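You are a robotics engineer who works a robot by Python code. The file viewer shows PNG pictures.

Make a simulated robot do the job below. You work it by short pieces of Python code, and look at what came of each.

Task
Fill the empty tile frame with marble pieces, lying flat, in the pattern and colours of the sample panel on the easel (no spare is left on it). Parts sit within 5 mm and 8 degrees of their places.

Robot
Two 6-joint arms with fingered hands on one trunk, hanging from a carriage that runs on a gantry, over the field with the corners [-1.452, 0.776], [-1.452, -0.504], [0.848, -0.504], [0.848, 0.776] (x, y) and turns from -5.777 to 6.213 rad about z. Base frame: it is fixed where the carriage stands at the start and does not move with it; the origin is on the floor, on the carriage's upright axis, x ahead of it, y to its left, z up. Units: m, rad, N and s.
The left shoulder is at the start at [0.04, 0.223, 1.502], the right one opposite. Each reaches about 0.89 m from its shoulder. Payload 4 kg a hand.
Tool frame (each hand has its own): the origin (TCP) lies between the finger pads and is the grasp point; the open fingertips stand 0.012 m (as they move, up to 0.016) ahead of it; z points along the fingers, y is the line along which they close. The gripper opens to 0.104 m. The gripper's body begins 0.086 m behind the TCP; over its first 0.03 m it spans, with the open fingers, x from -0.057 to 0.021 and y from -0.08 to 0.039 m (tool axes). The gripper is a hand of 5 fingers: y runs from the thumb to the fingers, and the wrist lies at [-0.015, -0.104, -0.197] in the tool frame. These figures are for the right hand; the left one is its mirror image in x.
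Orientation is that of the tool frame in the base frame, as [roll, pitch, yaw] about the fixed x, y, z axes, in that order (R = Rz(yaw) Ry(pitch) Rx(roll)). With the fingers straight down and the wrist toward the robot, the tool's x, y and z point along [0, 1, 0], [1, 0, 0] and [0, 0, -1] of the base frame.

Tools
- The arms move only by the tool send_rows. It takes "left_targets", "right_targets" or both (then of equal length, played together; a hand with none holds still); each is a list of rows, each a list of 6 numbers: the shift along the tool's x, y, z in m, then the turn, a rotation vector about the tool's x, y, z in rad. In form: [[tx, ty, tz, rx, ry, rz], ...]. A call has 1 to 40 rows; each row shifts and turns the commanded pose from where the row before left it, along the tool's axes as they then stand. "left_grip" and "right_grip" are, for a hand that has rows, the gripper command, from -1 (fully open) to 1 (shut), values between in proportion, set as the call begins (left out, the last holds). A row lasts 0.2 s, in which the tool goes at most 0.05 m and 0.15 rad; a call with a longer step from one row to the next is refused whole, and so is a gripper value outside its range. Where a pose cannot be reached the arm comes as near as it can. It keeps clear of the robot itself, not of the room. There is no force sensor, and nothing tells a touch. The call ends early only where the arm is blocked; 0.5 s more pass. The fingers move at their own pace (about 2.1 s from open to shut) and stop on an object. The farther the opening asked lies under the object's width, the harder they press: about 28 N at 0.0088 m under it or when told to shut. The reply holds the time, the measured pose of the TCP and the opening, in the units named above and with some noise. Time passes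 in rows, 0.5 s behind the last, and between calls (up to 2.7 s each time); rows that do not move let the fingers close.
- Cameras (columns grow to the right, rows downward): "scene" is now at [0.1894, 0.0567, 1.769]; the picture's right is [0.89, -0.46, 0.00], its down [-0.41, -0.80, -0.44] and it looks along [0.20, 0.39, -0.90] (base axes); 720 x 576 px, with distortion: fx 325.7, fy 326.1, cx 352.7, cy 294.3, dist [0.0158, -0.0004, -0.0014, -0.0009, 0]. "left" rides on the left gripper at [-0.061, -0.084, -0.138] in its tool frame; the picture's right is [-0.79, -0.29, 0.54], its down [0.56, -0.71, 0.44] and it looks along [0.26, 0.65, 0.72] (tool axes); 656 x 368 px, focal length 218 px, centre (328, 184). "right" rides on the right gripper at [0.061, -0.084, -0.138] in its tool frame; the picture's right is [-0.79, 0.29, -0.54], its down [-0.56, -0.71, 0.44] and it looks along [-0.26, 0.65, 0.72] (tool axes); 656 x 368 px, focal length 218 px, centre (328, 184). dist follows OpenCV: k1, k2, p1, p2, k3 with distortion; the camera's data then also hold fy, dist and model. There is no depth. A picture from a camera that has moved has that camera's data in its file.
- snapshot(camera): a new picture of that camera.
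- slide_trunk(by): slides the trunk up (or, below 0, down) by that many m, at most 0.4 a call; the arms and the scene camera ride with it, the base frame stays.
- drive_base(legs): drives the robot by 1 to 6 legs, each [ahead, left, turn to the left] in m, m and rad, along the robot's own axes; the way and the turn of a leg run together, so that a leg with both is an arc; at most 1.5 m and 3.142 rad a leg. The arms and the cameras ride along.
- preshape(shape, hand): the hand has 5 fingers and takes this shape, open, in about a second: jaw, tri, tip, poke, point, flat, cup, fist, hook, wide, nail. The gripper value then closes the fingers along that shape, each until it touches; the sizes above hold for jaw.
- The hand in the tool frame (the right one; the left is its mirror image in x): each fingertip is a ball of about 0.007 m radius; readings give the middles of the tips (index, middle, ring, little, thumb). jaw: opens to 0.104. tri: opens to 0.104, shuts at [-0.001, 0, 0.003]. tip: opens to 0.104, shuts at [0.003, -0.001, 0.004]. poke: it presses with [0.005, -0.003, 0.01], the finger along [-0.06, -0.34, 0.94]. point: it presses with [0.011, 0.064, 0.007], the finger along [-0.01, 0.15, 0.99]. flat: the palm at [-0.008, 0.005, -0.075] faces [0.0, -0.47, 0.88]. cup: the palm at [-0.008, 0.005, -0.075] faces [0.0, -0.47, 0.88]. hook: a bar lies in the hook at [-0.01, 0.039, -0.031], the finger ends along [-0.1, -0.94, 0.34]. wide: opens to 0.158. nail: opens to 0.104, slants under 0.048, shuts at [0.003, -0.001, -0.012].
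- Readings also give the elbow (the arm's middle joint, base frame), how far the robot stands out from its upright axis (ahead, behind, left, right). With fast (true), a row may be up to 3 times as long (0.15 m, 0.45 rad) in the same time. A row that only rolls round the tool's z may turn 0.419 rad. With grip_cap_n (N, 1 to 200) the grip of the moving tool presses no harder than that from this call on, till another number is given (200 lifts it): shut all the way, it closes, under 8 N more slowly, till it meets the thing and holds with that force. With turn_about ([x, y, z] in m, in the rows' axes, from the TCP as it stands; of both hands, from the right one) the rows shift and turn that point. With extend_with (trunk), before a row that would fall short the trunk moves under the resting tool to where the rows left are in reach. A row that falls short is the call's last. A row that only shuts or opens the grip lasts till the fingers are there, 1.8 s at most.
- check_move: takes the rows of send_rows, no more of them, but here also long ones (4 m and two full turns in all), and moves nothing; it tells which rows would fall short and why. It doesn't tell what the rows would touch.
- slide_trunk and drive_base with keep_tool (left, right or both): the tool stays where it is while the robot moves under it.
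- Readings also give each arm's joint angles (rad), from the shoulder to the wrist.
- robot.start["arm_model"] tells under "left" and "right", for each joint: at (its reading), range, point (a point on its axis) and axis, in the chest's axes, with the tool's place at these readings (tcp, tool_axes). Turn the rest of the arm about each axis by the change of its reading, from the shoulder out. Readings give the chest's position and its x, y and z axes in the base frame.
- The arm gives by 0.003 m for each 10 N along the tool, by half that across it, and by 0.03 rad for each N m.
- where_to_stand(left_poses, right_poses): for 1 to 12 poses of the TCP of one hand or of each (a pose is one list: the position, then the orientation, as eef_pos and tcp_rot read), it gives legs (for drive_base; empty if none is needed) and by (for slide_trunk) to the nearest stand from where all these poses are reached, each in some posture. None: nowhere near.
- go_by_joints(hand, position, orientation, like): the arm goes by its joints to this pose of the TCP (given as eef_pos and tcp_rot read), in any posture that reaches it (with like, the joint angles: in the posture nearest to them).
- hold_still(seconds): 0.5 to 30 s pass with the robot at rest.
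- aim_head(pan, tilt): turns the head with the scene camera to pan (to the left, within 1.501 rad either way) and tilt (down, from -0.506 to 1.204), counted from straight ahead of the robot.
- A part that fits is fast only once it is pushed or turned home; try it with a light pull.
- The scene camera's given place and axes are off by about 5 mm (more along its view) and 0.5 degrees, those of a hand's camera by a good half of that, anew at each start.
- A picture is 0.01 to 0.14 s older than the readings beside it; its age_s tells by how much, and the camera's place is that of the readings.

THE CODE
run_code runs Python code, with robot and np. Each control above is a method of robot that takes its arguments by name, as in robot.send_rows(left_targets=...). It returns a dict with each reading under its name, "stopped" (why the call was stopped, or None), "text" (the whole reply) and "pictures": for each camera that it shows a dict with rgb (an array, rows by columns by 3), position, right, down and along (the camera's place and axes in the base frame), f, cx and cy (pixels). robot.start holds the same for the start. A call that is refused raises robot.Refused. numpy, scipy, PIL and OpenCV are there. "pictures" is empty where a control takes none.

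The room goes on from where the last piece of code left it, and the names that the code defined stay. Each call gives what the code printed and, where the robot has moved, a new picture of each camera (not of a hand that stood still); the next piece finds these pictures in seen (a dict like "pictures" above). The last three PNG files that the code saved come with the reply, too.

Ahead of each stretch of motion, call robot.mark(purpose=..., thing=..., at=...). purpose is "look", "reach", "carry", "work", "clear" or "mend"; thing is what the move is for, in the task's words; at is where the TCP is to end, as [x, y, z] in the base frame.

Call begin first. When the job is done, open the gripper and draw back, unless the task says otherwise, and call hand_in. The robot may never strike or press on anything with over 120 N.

Request:
begin()

```text
The code runs in /workdir/runs/start0.
clock: 0.0
left_eef_pos: [0.3535, 0.4823, 1.0353]
left_tcp_rot: [-3.141, 0.0, 1.571]
left_grip_width: 0.1038
left_shape: jaw
left_fingertips: [[-0.0114, 0.0587, 0.0033], [0.0103, 0.0584, 0.0045], [0.0304, 0.0594, -0.0003], [0.0554, 0.0545, -0.0176], [-0.0002, -0.059, 0.0014]]
left_joint angles: [-0.733, 1.147, 0.0, 1.963, 0.37, -0.501, 0.812]
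left_elbow: [-0.031, 0.5357, 1.3741]
right_eef_pos: [0.5915, -0.4251, 1.1172]
right_tcp_rot: [3.141, 0.001, 1.571]
right_grip_width: 0.1034
right_shape: jaw
right_fingertips: [[0.0116, 0.0585, 0.0035], [-0.0103, 0.0587, 0.0036], [-0.0311, 0.0591, -0.0009], [-0.0552, 0.054, -0.0174], [0.0006, -0.0589, 0.0011]]
right_joint angles: [0.405, 0.415, 0.0, 1.55, 0.419, -1.311, -0.009]
right_elbow: [0.1929, -0.3594, 1.2239]
trunk travel left (down, up): [-0.675, 0.125]
robot x, y, heading: [-0.0003, -0.0026, -0.001]
stands out: [0.668, 0.103, 0.613, 0.487]
chest position: [-0.0006, -0.0007, 1.5011]
chest axes: [[1.0, 0.0, 0.0], [0.0, 1.0, 0.0], [0.0, 0.0, 1.0]]
head pan, tilt: [1.093, 1.112]
at 0 s; pictures: scene, right, left
```

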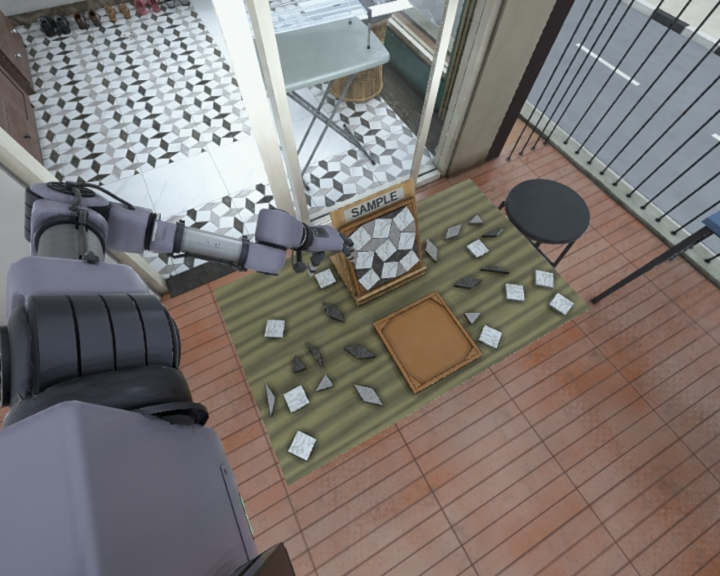

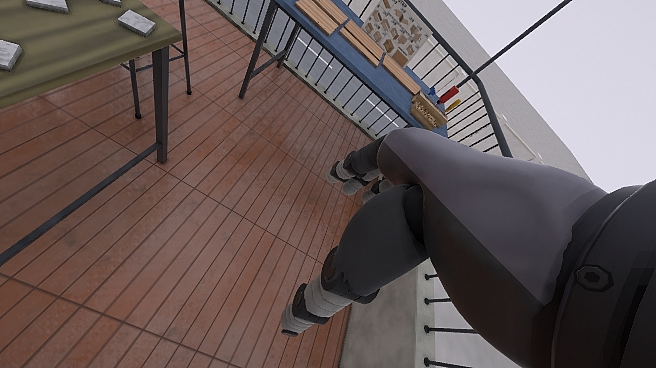

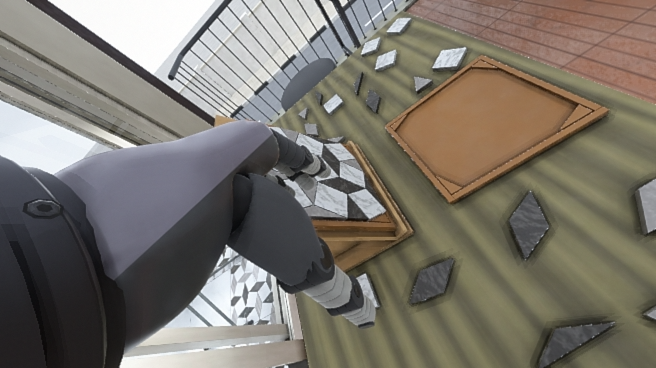

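```python
import cv2, numpy as np
from PIL import Image
s=robot.start
print(s.keys())
for k,p in s['pictures'].items():
    print(k,{a:(b if a!='rgb' else b.shape) for a,b in p.items()})
print(s['arm_model'])
im=s['pictures']['scene']['rgb']
Image.fromarray(im).crop((200,160,620,500)).resize((1680,1360),Image.LANCZOS).save('a.png')
```

```text
dict_keys(['stopped', 'text', 'clock', 'left_eef_pos', 'left_tcp_rot', 'left_grip_width', 'left_shape', 'left_fingertips', 'left_joint angles', 'left_elbow', 'right_eef_pos', 'right_tcp_rot', 'right_grip_width', 'right_shape', 'right_fingertips', 'right_joint angles', 'right_elbow', 'trunk travel left (down, up)', 'robot x, y, heading', 'stands out', 'chest position', 'chest axes', 'head pan, tilt', 'pictures', 'arm_model'])
scene {'position': array([0.1894, 0.0567, 1.769 ]), 'right': array([ 0.8879, -0.46  ,  0.    ]), 'down': array([-0.4122, -0.7957, -0.4438]), 'along': array([ 0.2041,  0.394 , -0.8961]), 'f': 325.7, 'cx': 352.7, 'cy': 294.3, 'fy': 326.1, 'dist': array([ 0.0158, -0.0004, -0.0014, -0.0009,  0.    ]), 'model': 'radial', 'age_s': 0.038, 'rgb': (576, 720, 3)}
right {'position': array([ 0.5065, -0.3625,  1.2542]), 'right': array([ 0.2885, -0.7889,  0.5426]), 'down': array([-0.706 , -0.5581, -0.436 ]), 'along': array([ 0.6468, -0.2573, -0.7179]), 'f': 218.0, 'cx': 328.0, 'cy': 184.0, 'age_s': 0.036, 'rgb': (368, 656, 3)}
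left {'position': array([0.2687, 0.4201, 1.1721]), 'right': array([-0.2889, -0.7887, -0.5427]), 'down': array([-0.7057,  0.5586, -0.4359]), 'along': array([ 0.6469,  0.257 , -0.7179]), 'f': 218.0, 'cx': 328.0, 'cy': 184.0, 'age_s': 0.025, 'rgb': (368, 656, 3)}
{'left': {'at': [-0.73374, 1.14616, 0.0, 1.9635, 0.37018, -0.50056, 0.81088], 'range': [[-1.15192, 2.96706], [-0.40143, 2.56563], [0.0, 0.0], [0.03491, 2.51327], [-2.86234, 2.86234], [-2.00713, 2.00713], [-3.00197, 3.00197]], 'point': [[0.04, 0.1524, 0.0], [0.04, 0.223, 0.0], [0.0115, 0.3171, -0.0316], [-0.0325, 0.5366, -0.1255], [0.0467, 0.5276, -0.1914], [0.2492, 0.4974, -0.2695], [0.2823, 0.4974, -0.3134]], 'axis': [[0.0, -1.0, 0.0], [0.7426, 0.0, -0.6697], [0.0, 0.0, 0.0], [-0.6102, -0.412, -0.6767], [-0.7917, 0.3487, 0.5017], [-0.5795, -0.6886, -0.4359], [-0.6017, 0.0007, 0.7987]], 'slides': [False, False, False, False, False, False, False], 'tcp': [0.3536, 0.4823, -0.4668], 'tool_axes': [[0.0007, 1.0, -0.0004], [1.0, -0.0007, -0.0001], [-0.0001, -0.0004, -1.0]]}, 'right': {'at': [0.40439, 0.41626, 0.0, 1.55003, 0.41801, -1.31057, -0.0089], 'range': [[-1.15192, 2.96706], [-0.40143, 2.56563], [0.0, 0.0], [0.03491, 2.51327], [-2.86234, 2.86234], [-2.00713, 2.00713], [-3.00197, 3.00197]], 'point': [[0.04, -0.1523, 0.0], [0.04, -0.223, 0.0], [0.0771, -0.2647, -0.0868], [0.1917, -0.3621, -0.2774], [0.2936, -0.3752, -0.266], [0.4877, -0.4395, -0.1873], [0.5208, -0.4395, -0.2313]], 'axis': [[0.0, -1.0, 0.0], [-0.9194, 0.0, -0.3934], [0.0, 0.0, 0.0], [-0.1591, -0.9146, 0.3717], [0.9266, -0.0084, 0.3759], [-0.007, -1.0, -0.0049], [0.6018, -0.0003, -0.7987]], 'slides': [False, False, False, False, False, False, False], 'tcp': [0.5922, -0.4246, -0.3846], 'tool_axes': [[-0.0001, 1.0, -0.0005], [1.0, 0.0001, -0.0001], [-0.0001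, -0.0005, -1.0]]}}
at 0 s; pictures: a.png
```

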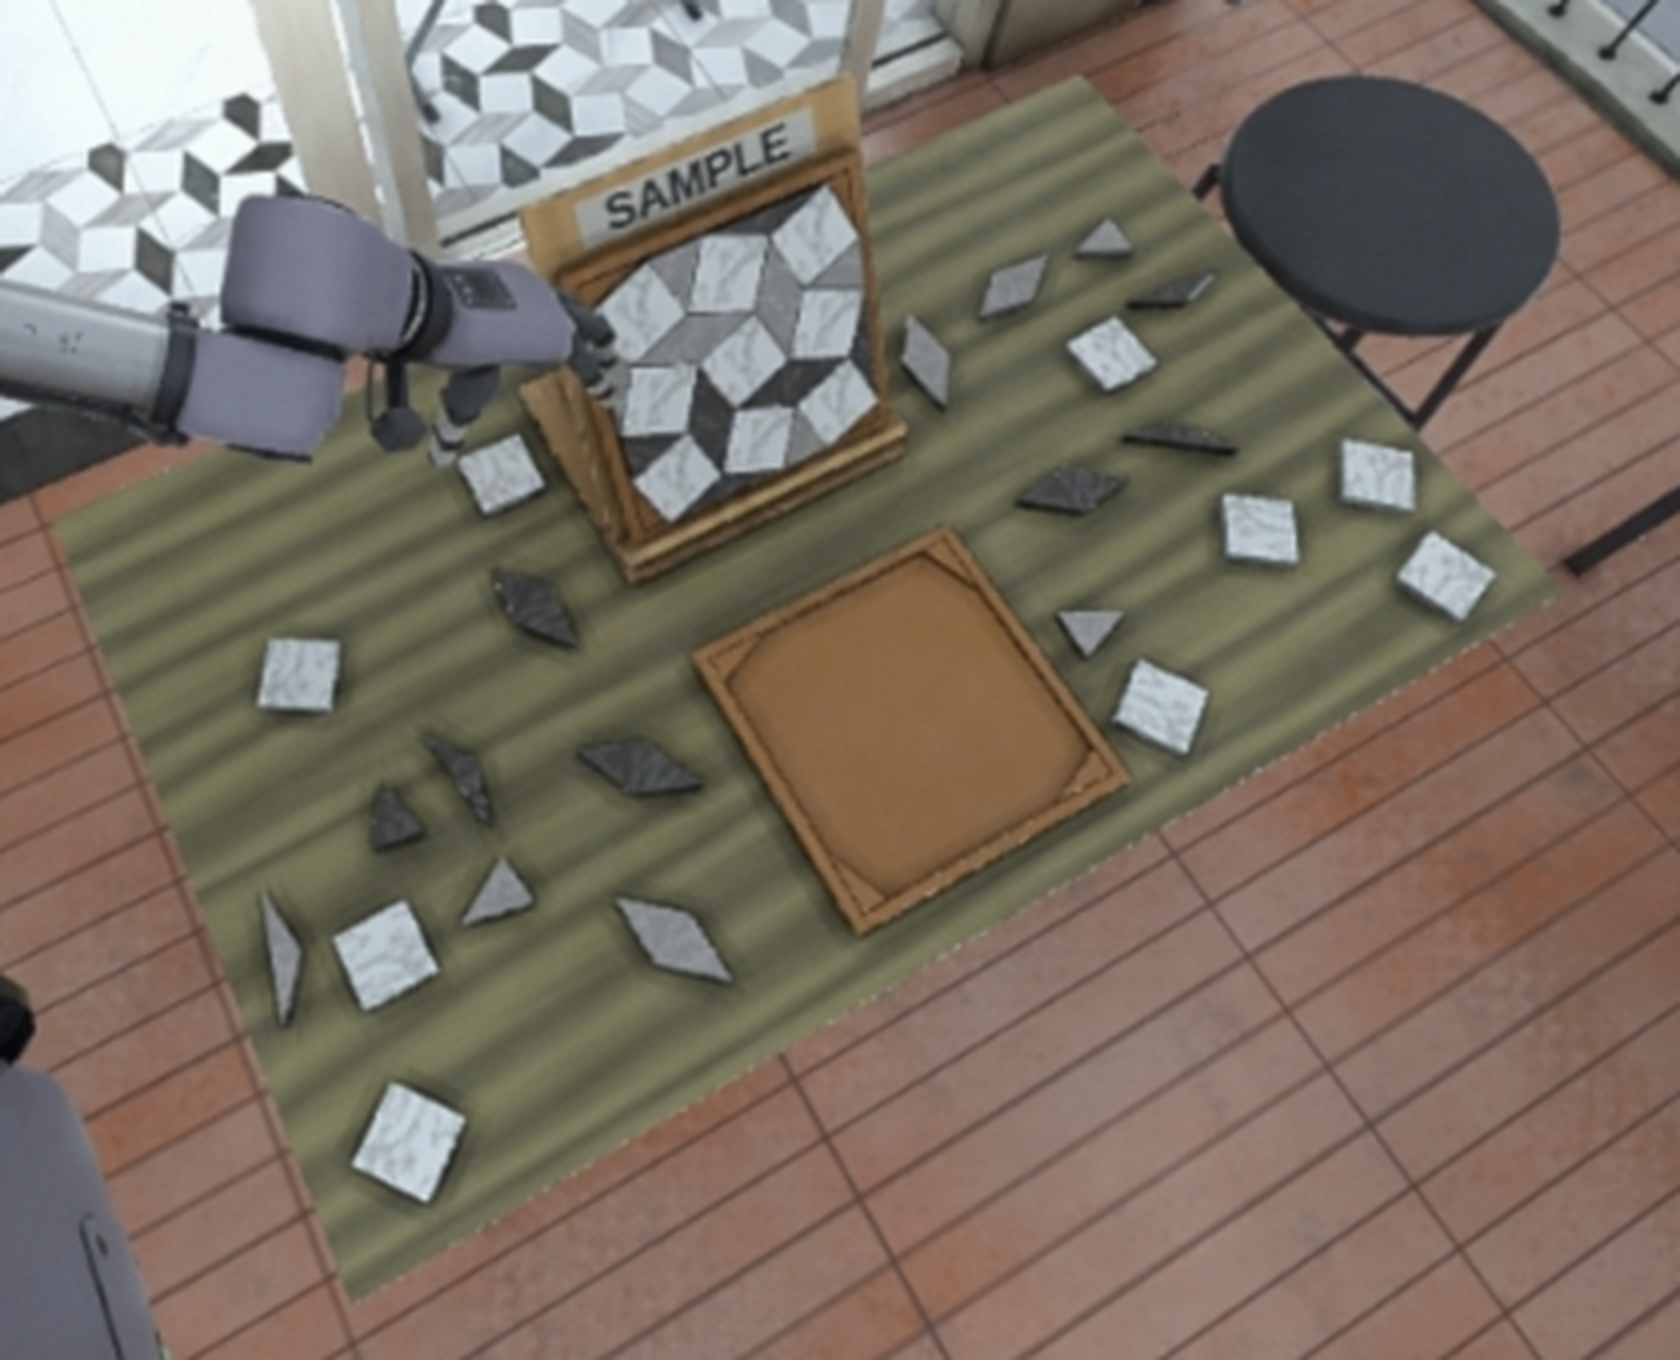

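```python
from scipy.spatial.transform import Rotation as Rot
def camK(p): return np.array([[p['f'],0,p['cx']],[0,p.get('fy',p['f']),p['cy']],[0,0,1.]])
def camR(p):
    R=np.array([p['right'],p['down'],p['along']],float)
    U,S,Vt=np.linalg.svd(R); return U@Vt
def rays(p,uv):
    uv=np.array(uv,float).reshape(-1,1,2)
    n=cv2.undistortPoints(uv,camK(p),np.array(p.get('dist',np.zeros(5)),float)).reshape(-1,2)
    d=np.c_[n,np.ones(len(n))]@camR(p)
    return d/np.linalg.norm(d,axis=1,keepdims=True)
def onz(p,uv,z):
    d=rays(p,uv); o=np.array(p['position'])
    return o+d*((z-o[2])/d[:,2])[:,None]
def proj(p,X):
    X=np.array(X,float).reshape(-1,3)
    c=(X-np.array(p['position']))@camR(p).T
    x=c[:,0]/c[:,2]; y=c[:,1]/c[:,2]
    k1,k2,p1,p2,k3=p.get('dist',np.zeros(5))
    r2=x*x+y*y; rad=1+k1*r2+k2*r2**2+k3*r2**3
    xd=x*rad+2*p1*x*y+p2*(r2+2*x*x); yd=y*rad+p1*(r2+2*y*y)+2*p2*x*y
    K=camK(p)
    return np.c_[K[0,0]*xd+K[0,2],K[1,1]*yd+K[1,2]]
def tri(obs):
    A=np.zeros((3,3));b=np.zeros(3)
    for p,uv in obs:
        d=rays(p,[uv])[0];M=np.eye(3)-np.outer(d,d);A+=M;b+=M@np.array(p['position'])
    X=np.linalg.solve(A,b)
    return X,[np.round(proj(p,X)[0]-uv,1) for p,uv in obs]
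np.set_printoptions(precision=4,suppress=True,linewidth=150)
P0=s['pictures']
def sc(u,v): return (200+(u+.5)/4-.5,160+(v+.5)/4-.5)
for a,b in [(sc(695,657),(449,197)),(sc(945,527),(386,126)),(sc(1128,776),(483,55)),(sc(860,930),(608,108))]:
    print(tri([(P0['scene'],a),(P0['left'],b)]))
Image.fromarray(P0['left']['rgb']).resize((656*3,368*3),Image.LANCZOS).save('a.png')
Image.fromarray(P0['right']['rgb']).resize((656*2,368*2),Image.LANCZOS).save('b.png')
```

```text
(array([0.4269, 0.3648, 0.7896]), [array([ 0.8, -1.1]), array([2.5, 1.5])])
(array([0.6682, 0.3686, 0.7814]), [array([-0.2,  0.8]), array([-1.1, -0.2])])
(array([0.6745, 0.1237, 0.7761]), [array([-0.5,  0.9]), array([-1.5, -0.4])])
(array([0.4309, 0.1225, 0.7767]), [array([ 0.3, -0.3]), array([0.9, 0.4])])
at 0 s; pictures: a.png, b.png
```

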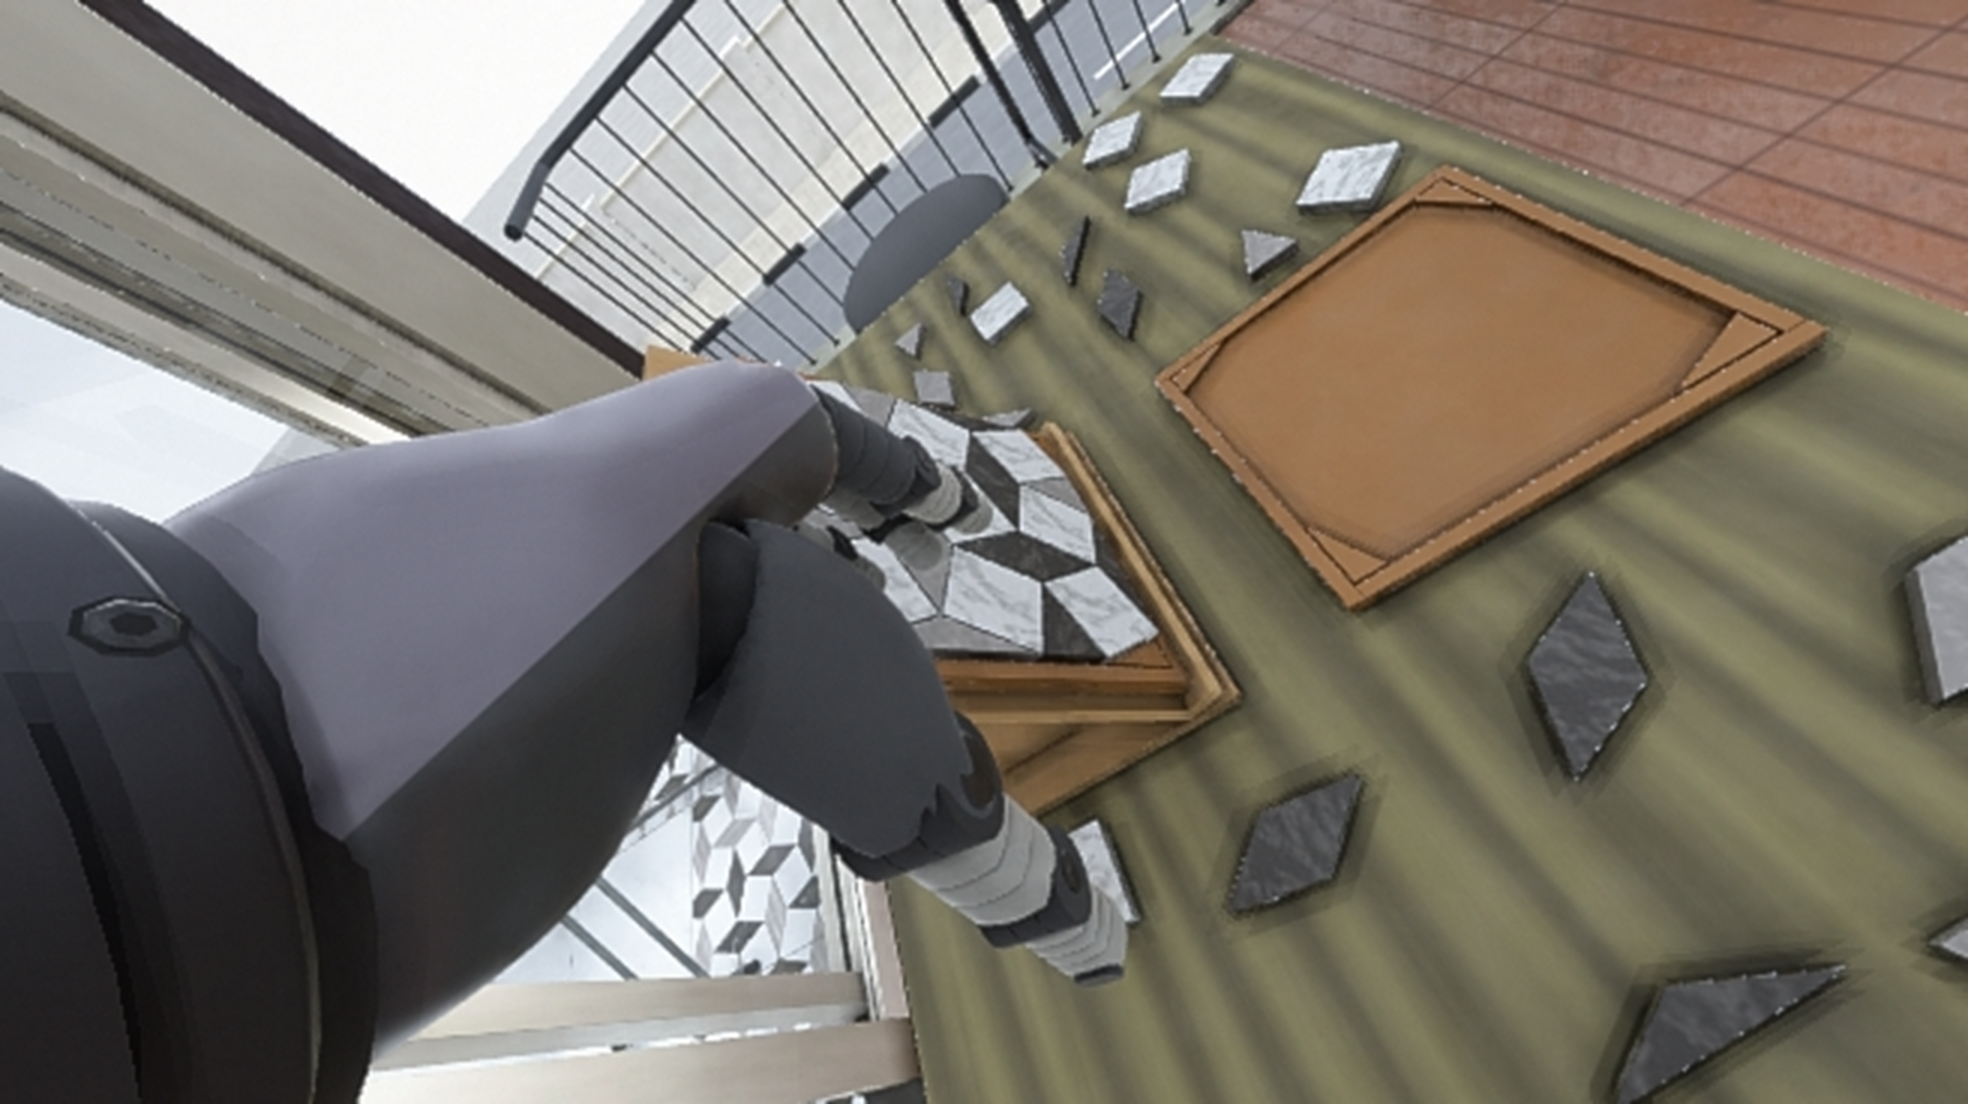

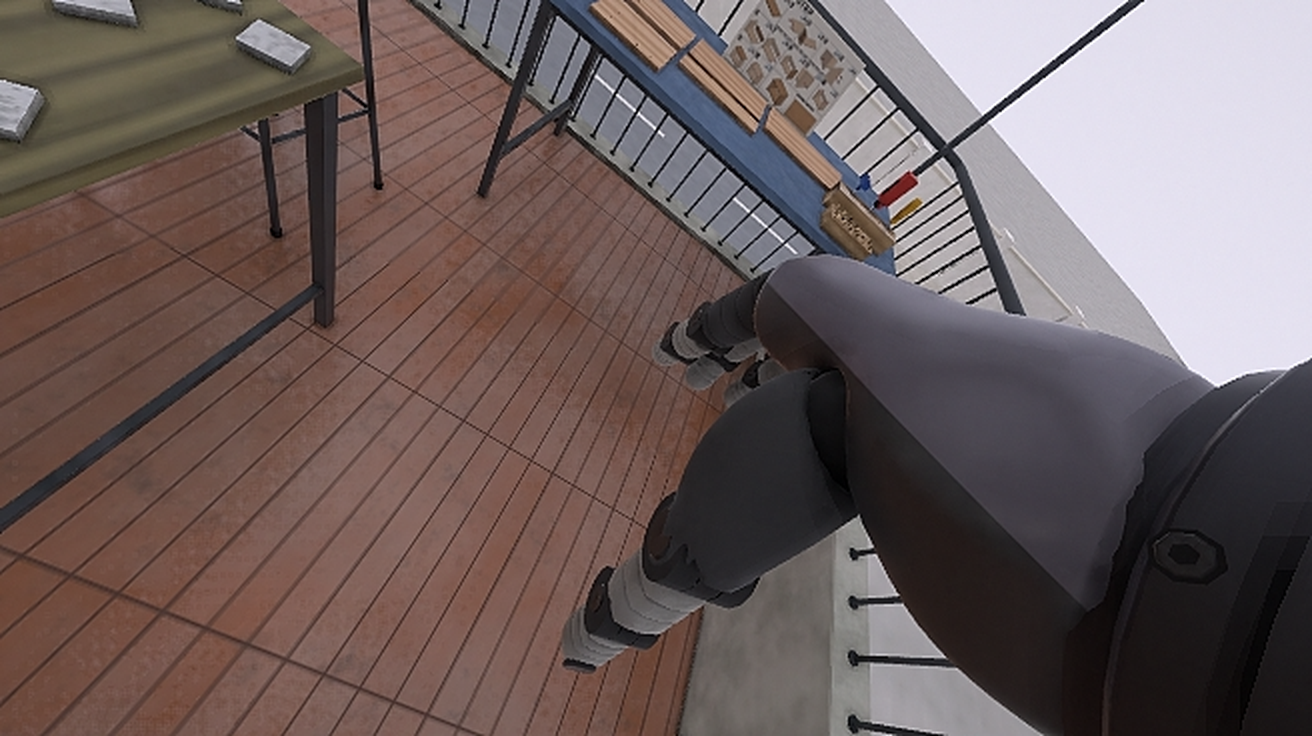

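```python
def avg(cam,n=6):
    ims=[];ps=[]
    for i in range(n):
        r=robot.snapshot(camera=cam); p=r['pictures'][cam]; ims.append(p['rgb'].astype(np.float32)); ps.append(p)
    q=dict(ps[-1]); q['rgb']=np.mean(ims,0)
    for k in ['position','right','down','along']: q[k]=np.mean([p[k] for p in ps],0)
    print(cam,'pos sd',np.std([p['position'] for p in ps],0),'along sd',np.std([p['along'] for p in ps],0),'t',r.get('clock'))
    return q
def ortho(p,z,x0,x1,y0,y1,res=0.001,interp=cv2.INTER_CUBIC):
    xs=np.arange(x0,x1,res)+res/2; ys=np.arange(y1,y0,-res)-res/2
    X,Y=np.meshgrid(xs,ys); P=np.c_[X.ravel(),Y.ravel(),np.full(X.size,z)]
    uv=proj(p,P).reshape(X.shape+(2,)).astype(np.float32)
    front=((P-np.array(p['position']))@camR(p)[2]).reshape(X.shape)>0.01
    uv[~front]=-100
    return np.clip(cv2.remap(np.asarray(p['rgb'],np.float32),uv[...,0],uv[...,1],interp),0,255).astype(np.uint8)
def grid(im,x0,x1,y0,y1,res,step=0.05):
    im=im.copy()
    for x in np.arange(np.ceil(x0/step-1e-6)*step,x1,step):
        u=int(round((x-x0)/res)); cv2.line(im,(u,0),(u,12),(255,255,0),1); cv2.putText(im,'%.2f'%x,(u+2,24),0,0.4,(255,255,0),1)
    for y in np.arange(np.ceil(y0/step-1e-6)*step,y1,step):
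        v=int(round((y1-y)/res)); cv2.line(im,(0,v),(12,v),(255,255,0),1); cv2.putText(im,'%.2f'%y,(14,v+4),0,0.4,(255,255,0),1)
    return im
S0=avg('scene'); L0=avg('left')
b=(0.0,1.25,0.0,0.8)
Image.fromarray(grid(ortho(S0,0.78,*b,res=0.0007),*b,0.0007)).save('a.png')
Image.fromarray(np.clip(S0['rgb'],0,255).astype(np.uint8)).crop((325,175,435,310)).resize((1100,1350),Image.BICUBIC).save('b.png')
```

```text
scene pos sd [0. 0. 0.] along sd [0. 0. 0.] t None
left pos sd [0. 0. 0.] along sd [0. 0. 0.] t None
at 0 s; pictures: a.png, b.png
```

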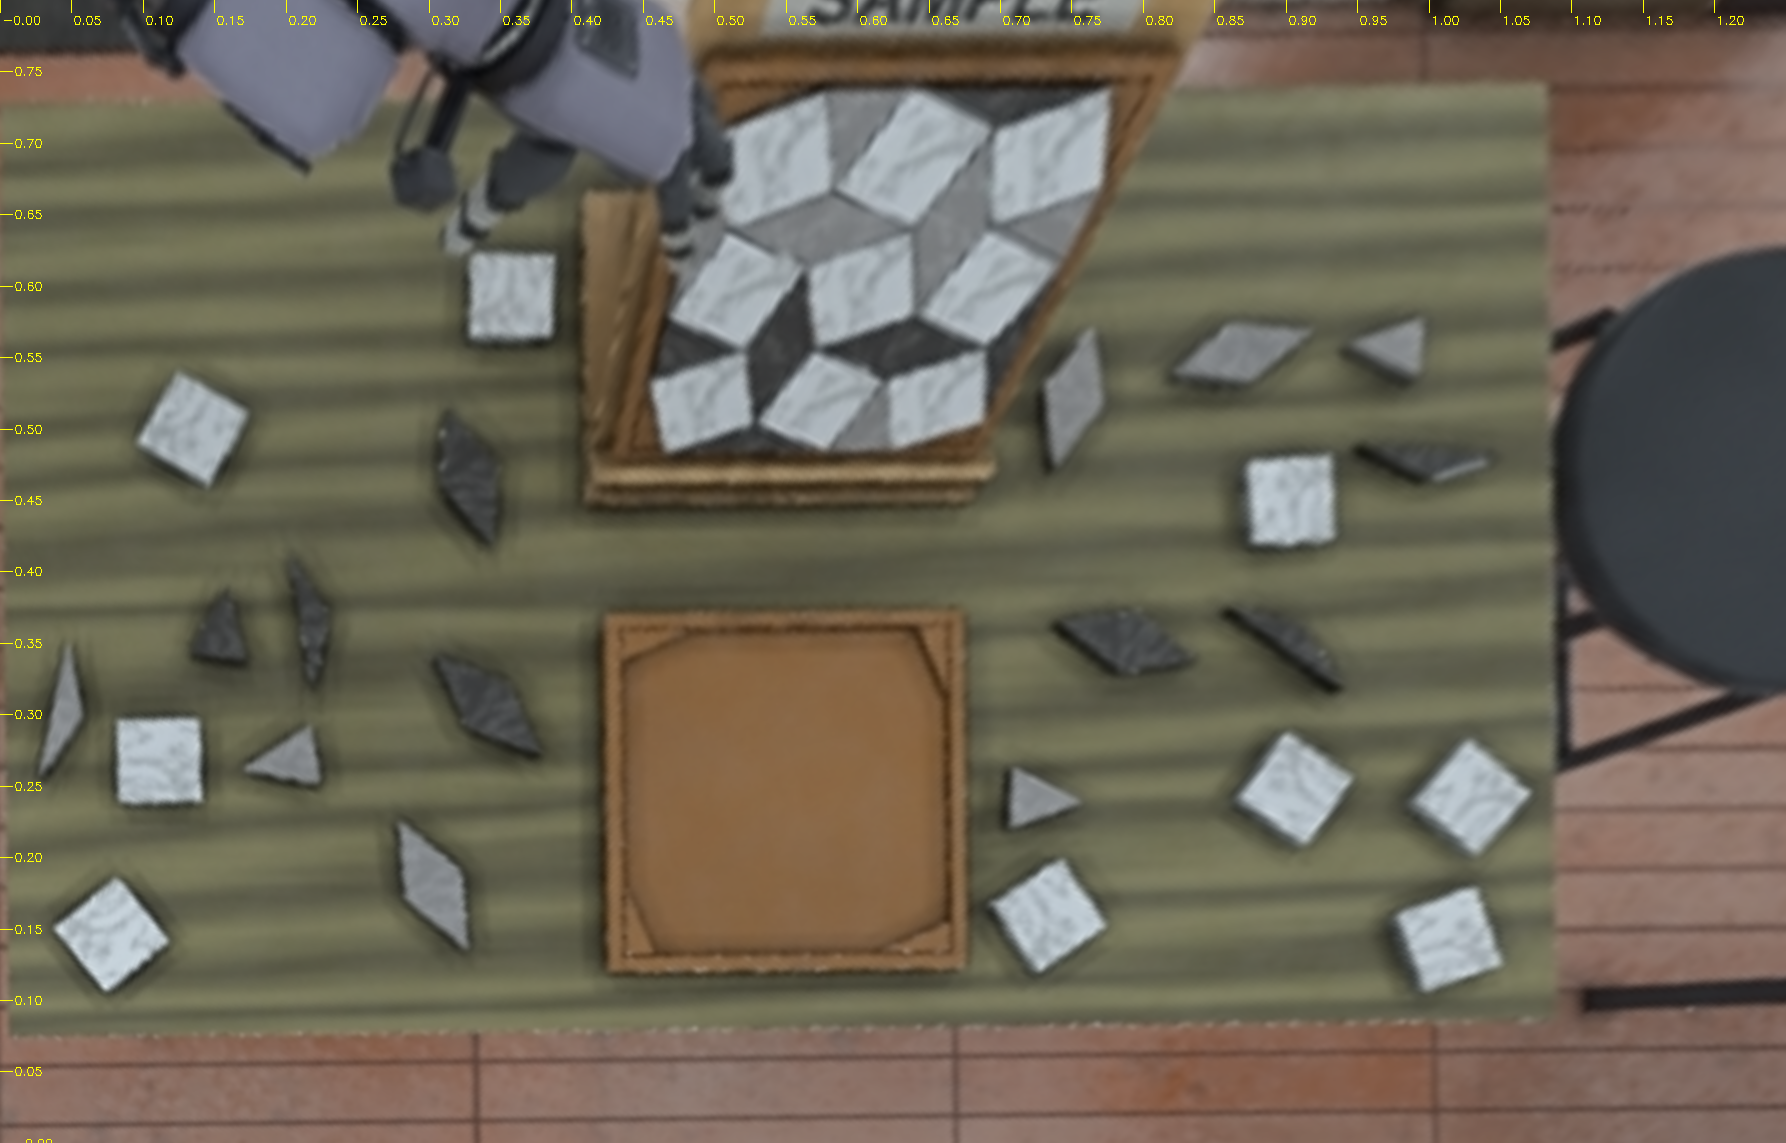

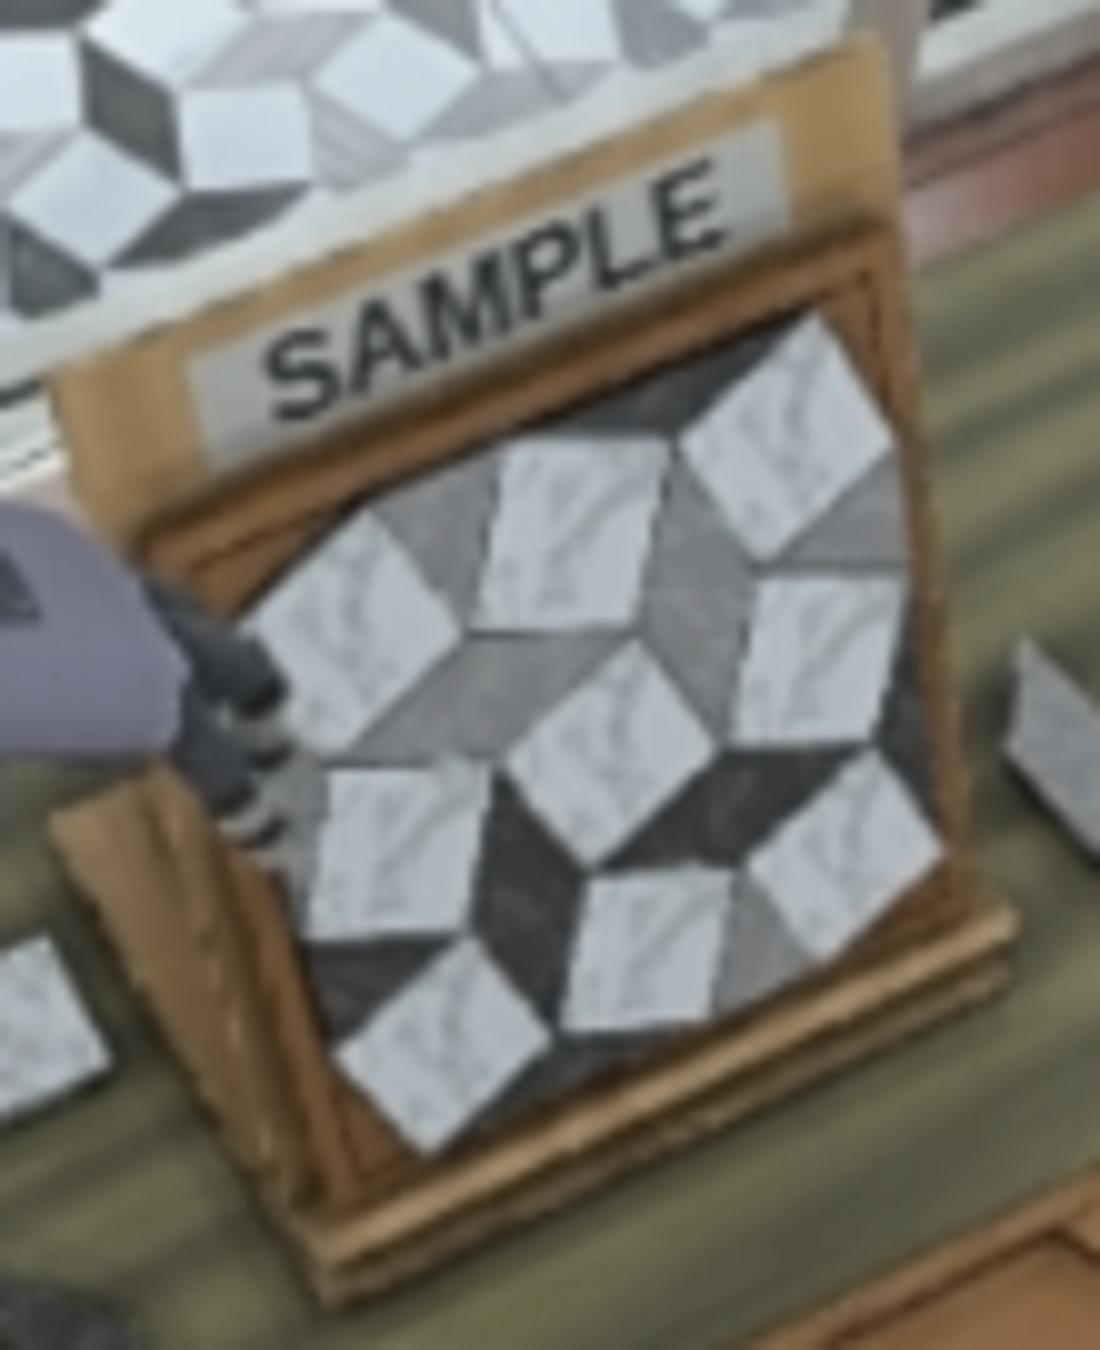

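```python
AM=s['arm_model']
def rodr(a,t):
    K=np.array([[0,-a[2],a[1]],[a[2],0,-a[0]],[-a[1],a[0],0]]); return np.eye(3)+np.sin(t)*K+(1-np.cos(t))*K@K
ARM={}
for h in ['left','right']:
    m=AM[h]; ax=np.array(m['axis'],float); n=np.linalg.norm(ax,axis=1); ax[n>0]/=n[n>0,None]
    U,_,Vt=np.linalg.svd(np.array(m['tool_axes']).T)
    ARM[h]=dict(at=np.array(m['at']),rng=np.array(m['range']),pt=np.array(m['point']),ax=ax,tcp=np.array(m['tcp']),R=U@Vt)
ACT=[0,1,3,4,5,6]
def fk(h,q,full=False):
    m=ARM[h];R=np.eye(3);t=np.zeros(3);axs=[];pts=[]
    for i in ACT:
        axs.append(R@m['ax'][i]);pts.append(R@m['pt'][i]+t)
        Ri=rodr(m['ax'][i],q[i]-m['at'][i]); t=t+R@(m['pt'][i]-Ri@m['pt'][i]); R=R@Ri
    p=R@m['tcp']+t; Rt=R@m['R']
    return (p,Rt,np.array(axs),np.array(pts)) if full else (p,Rt)
def ik(h,p,R,q0,it=40):
    q=np.array(q0,float);m=ARM[h]
    for k in range(it):
        pp,RR,axs,pts=fk(h,q,True)
        e=np.r_[p-pp,0.3*Rot.from_matrix(R@RR.T).as_rotvec()]
        if np.linalg.norm(e)<1e-5: break
        J=np.r_[np.cross(axs,pp-pts).T,0.3*axs.T]
        dq=J.T@np.linalg.solve(J@J.T+1e-4*np.eye(6),e)
        mx=np.abs(dq).max()
        if mx>0.4:dq*=0.4/mx
        q[ACT]+=dq; q=np.clip(q,m['rng'][:,0],m['rng'][:,1])
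    return q,np.linalg.norm(e)
def Rz(a): return rodr(np.array([0,0,1.]),a)
def Rdown(psi):
    # psi: heading of tool y (thumb -> fingers) in the base frame
    y=np.array([np.cos(psi),np.sin(psi),0]);z=np.array([0,0,-1.]);return np.c_[np.cross(y,z),y,z]
def tochest(stand,p,R):
    x,y,hd,zc=stand;Q=Rz(-hd);return Q@(np.array(p)-[x,y,zc]),Q@R
def margin(h,q):
    m=ARM[h];return np.min(np.minimum(q-m['rng'][:,0],m['rng'][:,1]-q)[ACT])
QN={'left':np.array([0.2,0.4,0,1.5,-0.4,-1.0,0.0]),'right':np.array([0.2,0.4,0,1.5,0.4,-1.0,0.0])}
def yawrange(h,stand,p,step=10):
    hd=stand[2]; out=[]
    q0,e=ik(h,*tochest(stand,p,Rdown(hd+(0.3 if h=='right' else -0.3))),QN[h],80)
    if e>1e-3: return None
    c=(0.3 if h=='right' else -0.3)
    for sg in (-1,1):
        q=q0.copy();a=0
        while abs(a)<200:
            q2,e=ik(h,*tochest(stand,p,Rdown(hd+c+np.radians(a+sg*step))),q)
            if e>1e-3 or margin(h,q2)<0.05 or np.abs(q2-q).max()>0.7: break
            q=q2;a+=sg*step
        out.append(int(round(np.degrees(hd+c)+a)))
    return out
import time
t=time.time()
for zc in (1.2,1.3,1.4):
  for by in (-0.25,-0.15,-0.05):
    st=(0.55,by,np.pi/2,zc)
    print(st,[yawrange('right',st,(x,y,0.785)) for x,y in [(0.47,0.17),(0.47,0.33),(0.63,0.17),(0.63,0.33),(0.75,0.52),(0.97,0.55),(1.02,0.14),(0.73,0.16)]])
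print(time.time()-t)
```

```text
(0.55, -0.25, 1.5707963267948966, 1.2) [None, None, None, None, None, None, None, [107, 167]]
(0.55, -0.15, 1.5707963267948966, 1.2) [None, None, None, None, [7, 167], [27, 107], None, None]
(0.55, -0.05, 1.5707963267948966, 1.2) [None, None, None, None, [47, 187], [-33, 167], None, None]
(0.55, -0.25, 1.5707963267948966, 1.3) [None, None, None, [107, 187], None, None, [-33, 197], [97, 187]]
(0.55, -0.15, 1.5707963267948966, 1.3) [None, None, None, None, [37, 137], None, [-33, 217], [107, 187]]
(0.55, -0.05, 1.5707963267948966, 1.3) [None, None, None, None, [-23, 197], [-3, 137], None, [107, 197]]
(0.55, -0.25, 1.5707963267948966, 1.4) [None, None, None, [67, 157], None, None, [-83, 187], [57, 267]]
(0.55, -0.15, 1.5707963267948966, 1.4) [None, None, None, [107, 207], None, None, [-83, 247], [87, 217]]
(0.55, -0.05, 1.5707963267948966, 1.4) [None, None, None, None, [17, 157], None, [-73, 247], [97, 217]]
3.7049293518066406
at 0 s; pictures: none, as the robot has not moved
```

```python
def yawset(h,p,step=10,mg=0.06):
    # chest-frame p; headings (deg, relative to the trunk) reached on one continuous posture
    best=None
    for c in ([30,60,90,0] if h=='right' else [-30,-60,-90,0]):
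        q0,e=ik(h,p,Rdown(np.radians(c)),QN[h],60)
        if e<1e-3 and margin(h,q0)>mg: best=c;break
    if best is None: return None
    out=[]
    for sg in (-1,1):
        q=q0.copy();a=0
        while abs(a)<240:
            q2,e=ik(h,p,Rdown(np.radians(best+a+sg*step)),q,25)
            if e>1e-3 or margin(h,q2)<mg or np.abs(q2-q).max()>0.6: break
            q=q2;a+=sg*step
        out.append(best+a)
    return out
for zc in (1.25,1.35,1.45):
    print('chest z',zc)
    for ah in (0.25,0.35,0.45,0.55,0.65):
        print(ah,[str(yawset('right',np.array([ah,la,0.785-zc]))).rjust(12) for la in (0.1,0.0,-0.1,-0.2,-0.3,-0.4,-0.5,-0.6,-0.7)])
```

```text
chest z 1.25
0.25 ['        None', '        None', '        None', '   [50, 100]', '  [-60, 120]', '   [90, 130]', '   [90, 140]', '   [70, 130]', '    [30, 70]']
0.35 ['        None', '        None', '        None', '    [10, 90]', ' [-110, 110]', ' [-100, 110]', '   [30, 110]', '   [10, 100]', '   [-10, 40]']
0.45 ['        None', '        None', '    [50, 90]', '     [0, 90]', ' [-110, 100]', ' [-110, 100]', ' [-120, 100]', '  [-160, 60]', '  [-120, 10]']
0.55 ['        None', '   [90, 120]', '   [30, 140]', '  [-40, 120]', ' [-150, 130]', '  [-140, 90]', '  [-130, 60]', '  [-110, 20]', '        None']
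0.65 ['        None', '    [50, 70]', '     [0, 80]', '   [-80, 70]', '   [-90, 60]', '   [-80, 40]', '   [-70, 10]', '        None', '        None']
chest z 1.35
0.25 ['        None', '        None', '   [70, 110]', '    [0, 110]', ' [-130, 120]', ' [-130, 130]', ' [-140, 140]', '   [10, 140]', '   [-10, 30]']
0.35 ['        None', '        None', '   [50, 120]', '  [-10, 110]', ' [-130, 120]', ' [-130, 120]', ' [-150, 130]', '  [-170, 60]', '  [-130, 10]']
0.45 ['        None', '        None', '   [30, 180]', '  [-40, 130]', ' [-150, 130]', ' [-170, 140]', '  [-150, 70]', '  [-120, 30]', '        None']
0.55 ['        None', '    [70, 90]', '   [10, 100]', ' [-100, 100]', '  [-110, 80]', '  [-110, 60]', '  [-100, 30]', '        None', '        None']
0.65 ['        None', '        None', '   [-30, 40]', '   [-50, 40]', '   [-50, 30]', '   [-50, 10]', '        None', '        None', '        None']
chest z 1.45
0.25 ['        None', '        None', '   [40, 150]', '  [-50, 170]', ' [-160, 160]', ' [-170, 160]', ' [-180, 140]', '  [-170, 40]', '        None']
0.35 ['        None', '        None', '   [30, 180]', ' [-150, 170]', ' [-160, 160]', ' [-170, 150]', '  [-160, 70]', '  [-120, 10]', '        None']
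0.45 ['        None', '   [70, 100]', '    [0, 110]', ' [-110, 110]', '  [-120, 90]', '  [-120, 60]', '  [-100, 30]', '        None', '        None']
0.55 ['        None', '        None', '   [-40, 60]', '   [-60, 50]', '   [-60, 40]', '   [-60, 20]', '        None', '        None', '        None']
0.65 ['        None', '        None', '        None', '        None', '        None', '        None', '        None', '        None', '        None']
at 0 s; pictures: none, as the robot has not moved
```

```python
from scipy.optimize import least_squares
from scipy.ndimage import map_coordinates, gaussian_filter, gaussian_filter1d
G=dict(zt=0.768,t=0.012,a=0.059,rl=0.054,rs=0.0225,ah=0.053,ab=0.022,ol=0.052,oh=0.0215)
def poly(kind,g=None):
    g=g or G
    if kind=='S': h=g['a']/2; return np.array([[h,h],[-h,h],[-h,-h],[h,-h]])
    if kind=='R': return np.array([[g['rl'],0],[0,g['rs']],[-g['rl'],0],[0,-g['rs']]])
    if kind=='A': return np.array([[2*g['ah']/3,0],[-g['ah']/3,g['ab']],[-g['ah']/3,-g['ab']]])   # apex along +x
    if kind=='O': return np.array([[2*g['oh']/3,0],[-g['oh']/3,g['ol']],[-g['oh']/3,-g['ol']]])   # apex along +x
raw=dict(S1=[(180,372),(248,412),(208,487),(137,440)],S2=[(470,253),(555,254),(553,340),(468,341)],S3=[(117,718),(202,717),(203,802),(118,804)],
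S4=[(117,877),(169,941),(107,993),(53,929)],S5=[(1246,457),(1333,453),(1336,543),(1250,547)],S6=[(1288,731),(1353,779),(1303,847),(1237,798)],
S7=[(1469,739),(1532,793),(1474,856),(1411,802)],S8=[(1393,912),(1477,886),(1503,966),(1422,993)],S9=[(1063,857),(1107,925),(1037,973),(990,906)],
RD1=[(445,409),(500,462),(494,549),(437,490)],RD2=[(432,655),(512,682),(542,757),(460,728)],RD3=[(1053,625),(1135,608),(1196,661),(1118,675)],
RG1=[(398,820),(463,868),(469,951),(402,900)],RG2=[(1095,326),(1104,404),(1050,474),(1043,394)],RG3=[(1171,377),(1232,320),(1313,329),(1252,384)],
OG1=[(70,640),(84,716),(40,780)],OD1=[(292,553),(331,617),(315,690)],OD2=[(1222,607),(1297,625),(1342,690)],OD3=[(1352,447),(1495,458),(1425,480)],
AD1=[(228,590),(248,664),(190,658)],AG1=[(243,769),(312,724),(321,786)],AG2=[(1010,766),(1083,801),(1008,830)],AG3=[(1342,349),(1424,316),(1417,382)])
def R2(a): return np.array([[np.cos(a),-np.sin(a)],[np.sin(a),np.cos(a)]])
PC={}
for n,v in raw.items():
    v=np.array(v,float); W=np.c_[v[:,0]*0.0007,0.8-v[:,1]*0.0007]; c=W.mean(0); d=W-c
    d=d[np.argsort(np.arctan2(d[:,1],d[:,0]))]; L=poly(n[0]); best=None
    for k in range(len(L)):
        D=np.roll(d,k,0); a=np.arctan2((L[:,0]*D[:,1]-L[:,1]*D[:,0]).sum(),(L*D).sum()); e=np.abs(L@R2(a).T-D).max()
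        if best is None or e<best[0]-1e-9: best=(e,a)
    PC[n]=np.array([c[0],c[1],best[1]]); print(n,c,round(np.degrees(best[1]),1),round(best[0]*1000,1),np.round(np.linalg.norm(d-np.roll(d,1,0),axis=1)*1000))
def prism(kind,pose,z0,g=None):
    g=g or G
    V=poly(kind,g)@R2(pose[2]).T+pose[:2]
    return np.c_[V,np.full(len(V),z0+g['t'])],np.c_[V,np.full(len(V),z0)]
def show(p,polys,name,crop=None,k=3,cols=None,gain=1.0):
    im=np.clip(np.asarray(p['rgb'],np.float32)*gain,0,255).astype(np.uint8)
    x0,y0,x1,y1=crop or (0,0,im.shape[1],im.shape[0])
    im=cv2.resize(im[y0:y1,x0:x1],None,fx=k,fy=k,interpolation=cv2.INTER_CUBIC)
    for i,P in enumerate(polys):
        if (((P-np.array(p['position']))@camR(p)[2])<0.02).any(): continue
        uv=(proj(p,P)-[x0,y0]+0.5)*k-0.5
        if np.abs(uv).max()>2e4: continue
        cv2.polylines(im,[np.round(uv*16).astype(np.int32)],True,(cols[i] if cols else (255,0,0)),1,cv2.LINE_AA,4)
    Image.fromarray(im).save(name)
show(L0,[],'a.png',(380,10,656,368),4)
R0=avg('right')
show(R0,[],'b.png',(0,0,200,110),8)
```

```text
S1 [0.1353 0.5006] 148.9 2.2 [56. 60. 59. 55.]
S2 [0.358  0.5921] 179.3 1.6 [62. 60. 60. 60.]
S3 [0.112  0.2678] -179.2 0.7 [60. 60. 60. 60.]
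S4 [0.0781 0.1455] -140.4 1.3 [59. 57. 58. 58.]
S5 [0.9039 0.45  ] -177.6 2.2 [63. 60. 63. 61.]
S6 [0.9067 0.2479] 143.3 1.0 [59. 58. 59. 57.]
S7 [1.03   0.2418] 138.4 0.7 [60. 58. 60. 58.]
S8 [1.0141 0.1425] -161.7 1.7 [60. 60. 59. 62.]
S9 [0.7345 0.1593] -145.9 1.7 [57. 59. 57. 62.]
RD1 [0.3283 0.4658] 110.0 3.1 [57. 57. 61. 53.]
RD2 [0.3406 0.3062] 136.2 3.0 [55. 61. 57. 59.]
RD3 [0.7879 0.3504] 165.9 3.0 [57. 55. 57. 59.]
RG1 [0.3031 0.1807] 118.3 2.2 [56. 59. 58. 57.]
RG2 [0.7511 0.5204] -105.8 3.0 [56. 62. 55. 60.]
RG3 [0.8694 0.5533] -161.5 1.5 [58. 57. 57. 57.]
OG1 [0.0453 0.3016] -12.1 1.9 [100.  54.  54.]
OD1 [0.2189 0.366 ] 9.5 3.5 [97. 52. 52.]
OD2 [0.9009 0.3515] 55.4 1.4 [102.  55.  54.]
OD3 [0.9968 0.4768] -94.0 2.7 [ 56.  51. 100.]
AD1 [0.1554 0.3539] 83.2 2.0 [55. 41. 54.]
AG1 [0.2044 0.2682] -170.1 0.9 [58. 56. 44.]
AG2 [0.7236 0.2407] -2.1 0.8 [45. 56. 57.]
AG3 [0.976  0.5557] 177.9 2.3 [57. 46. 62.]
right pos sd [0. 0. 0.] along sd [0. 0. 0.] t None
at 0 s; pictures: a.png, b.png
```

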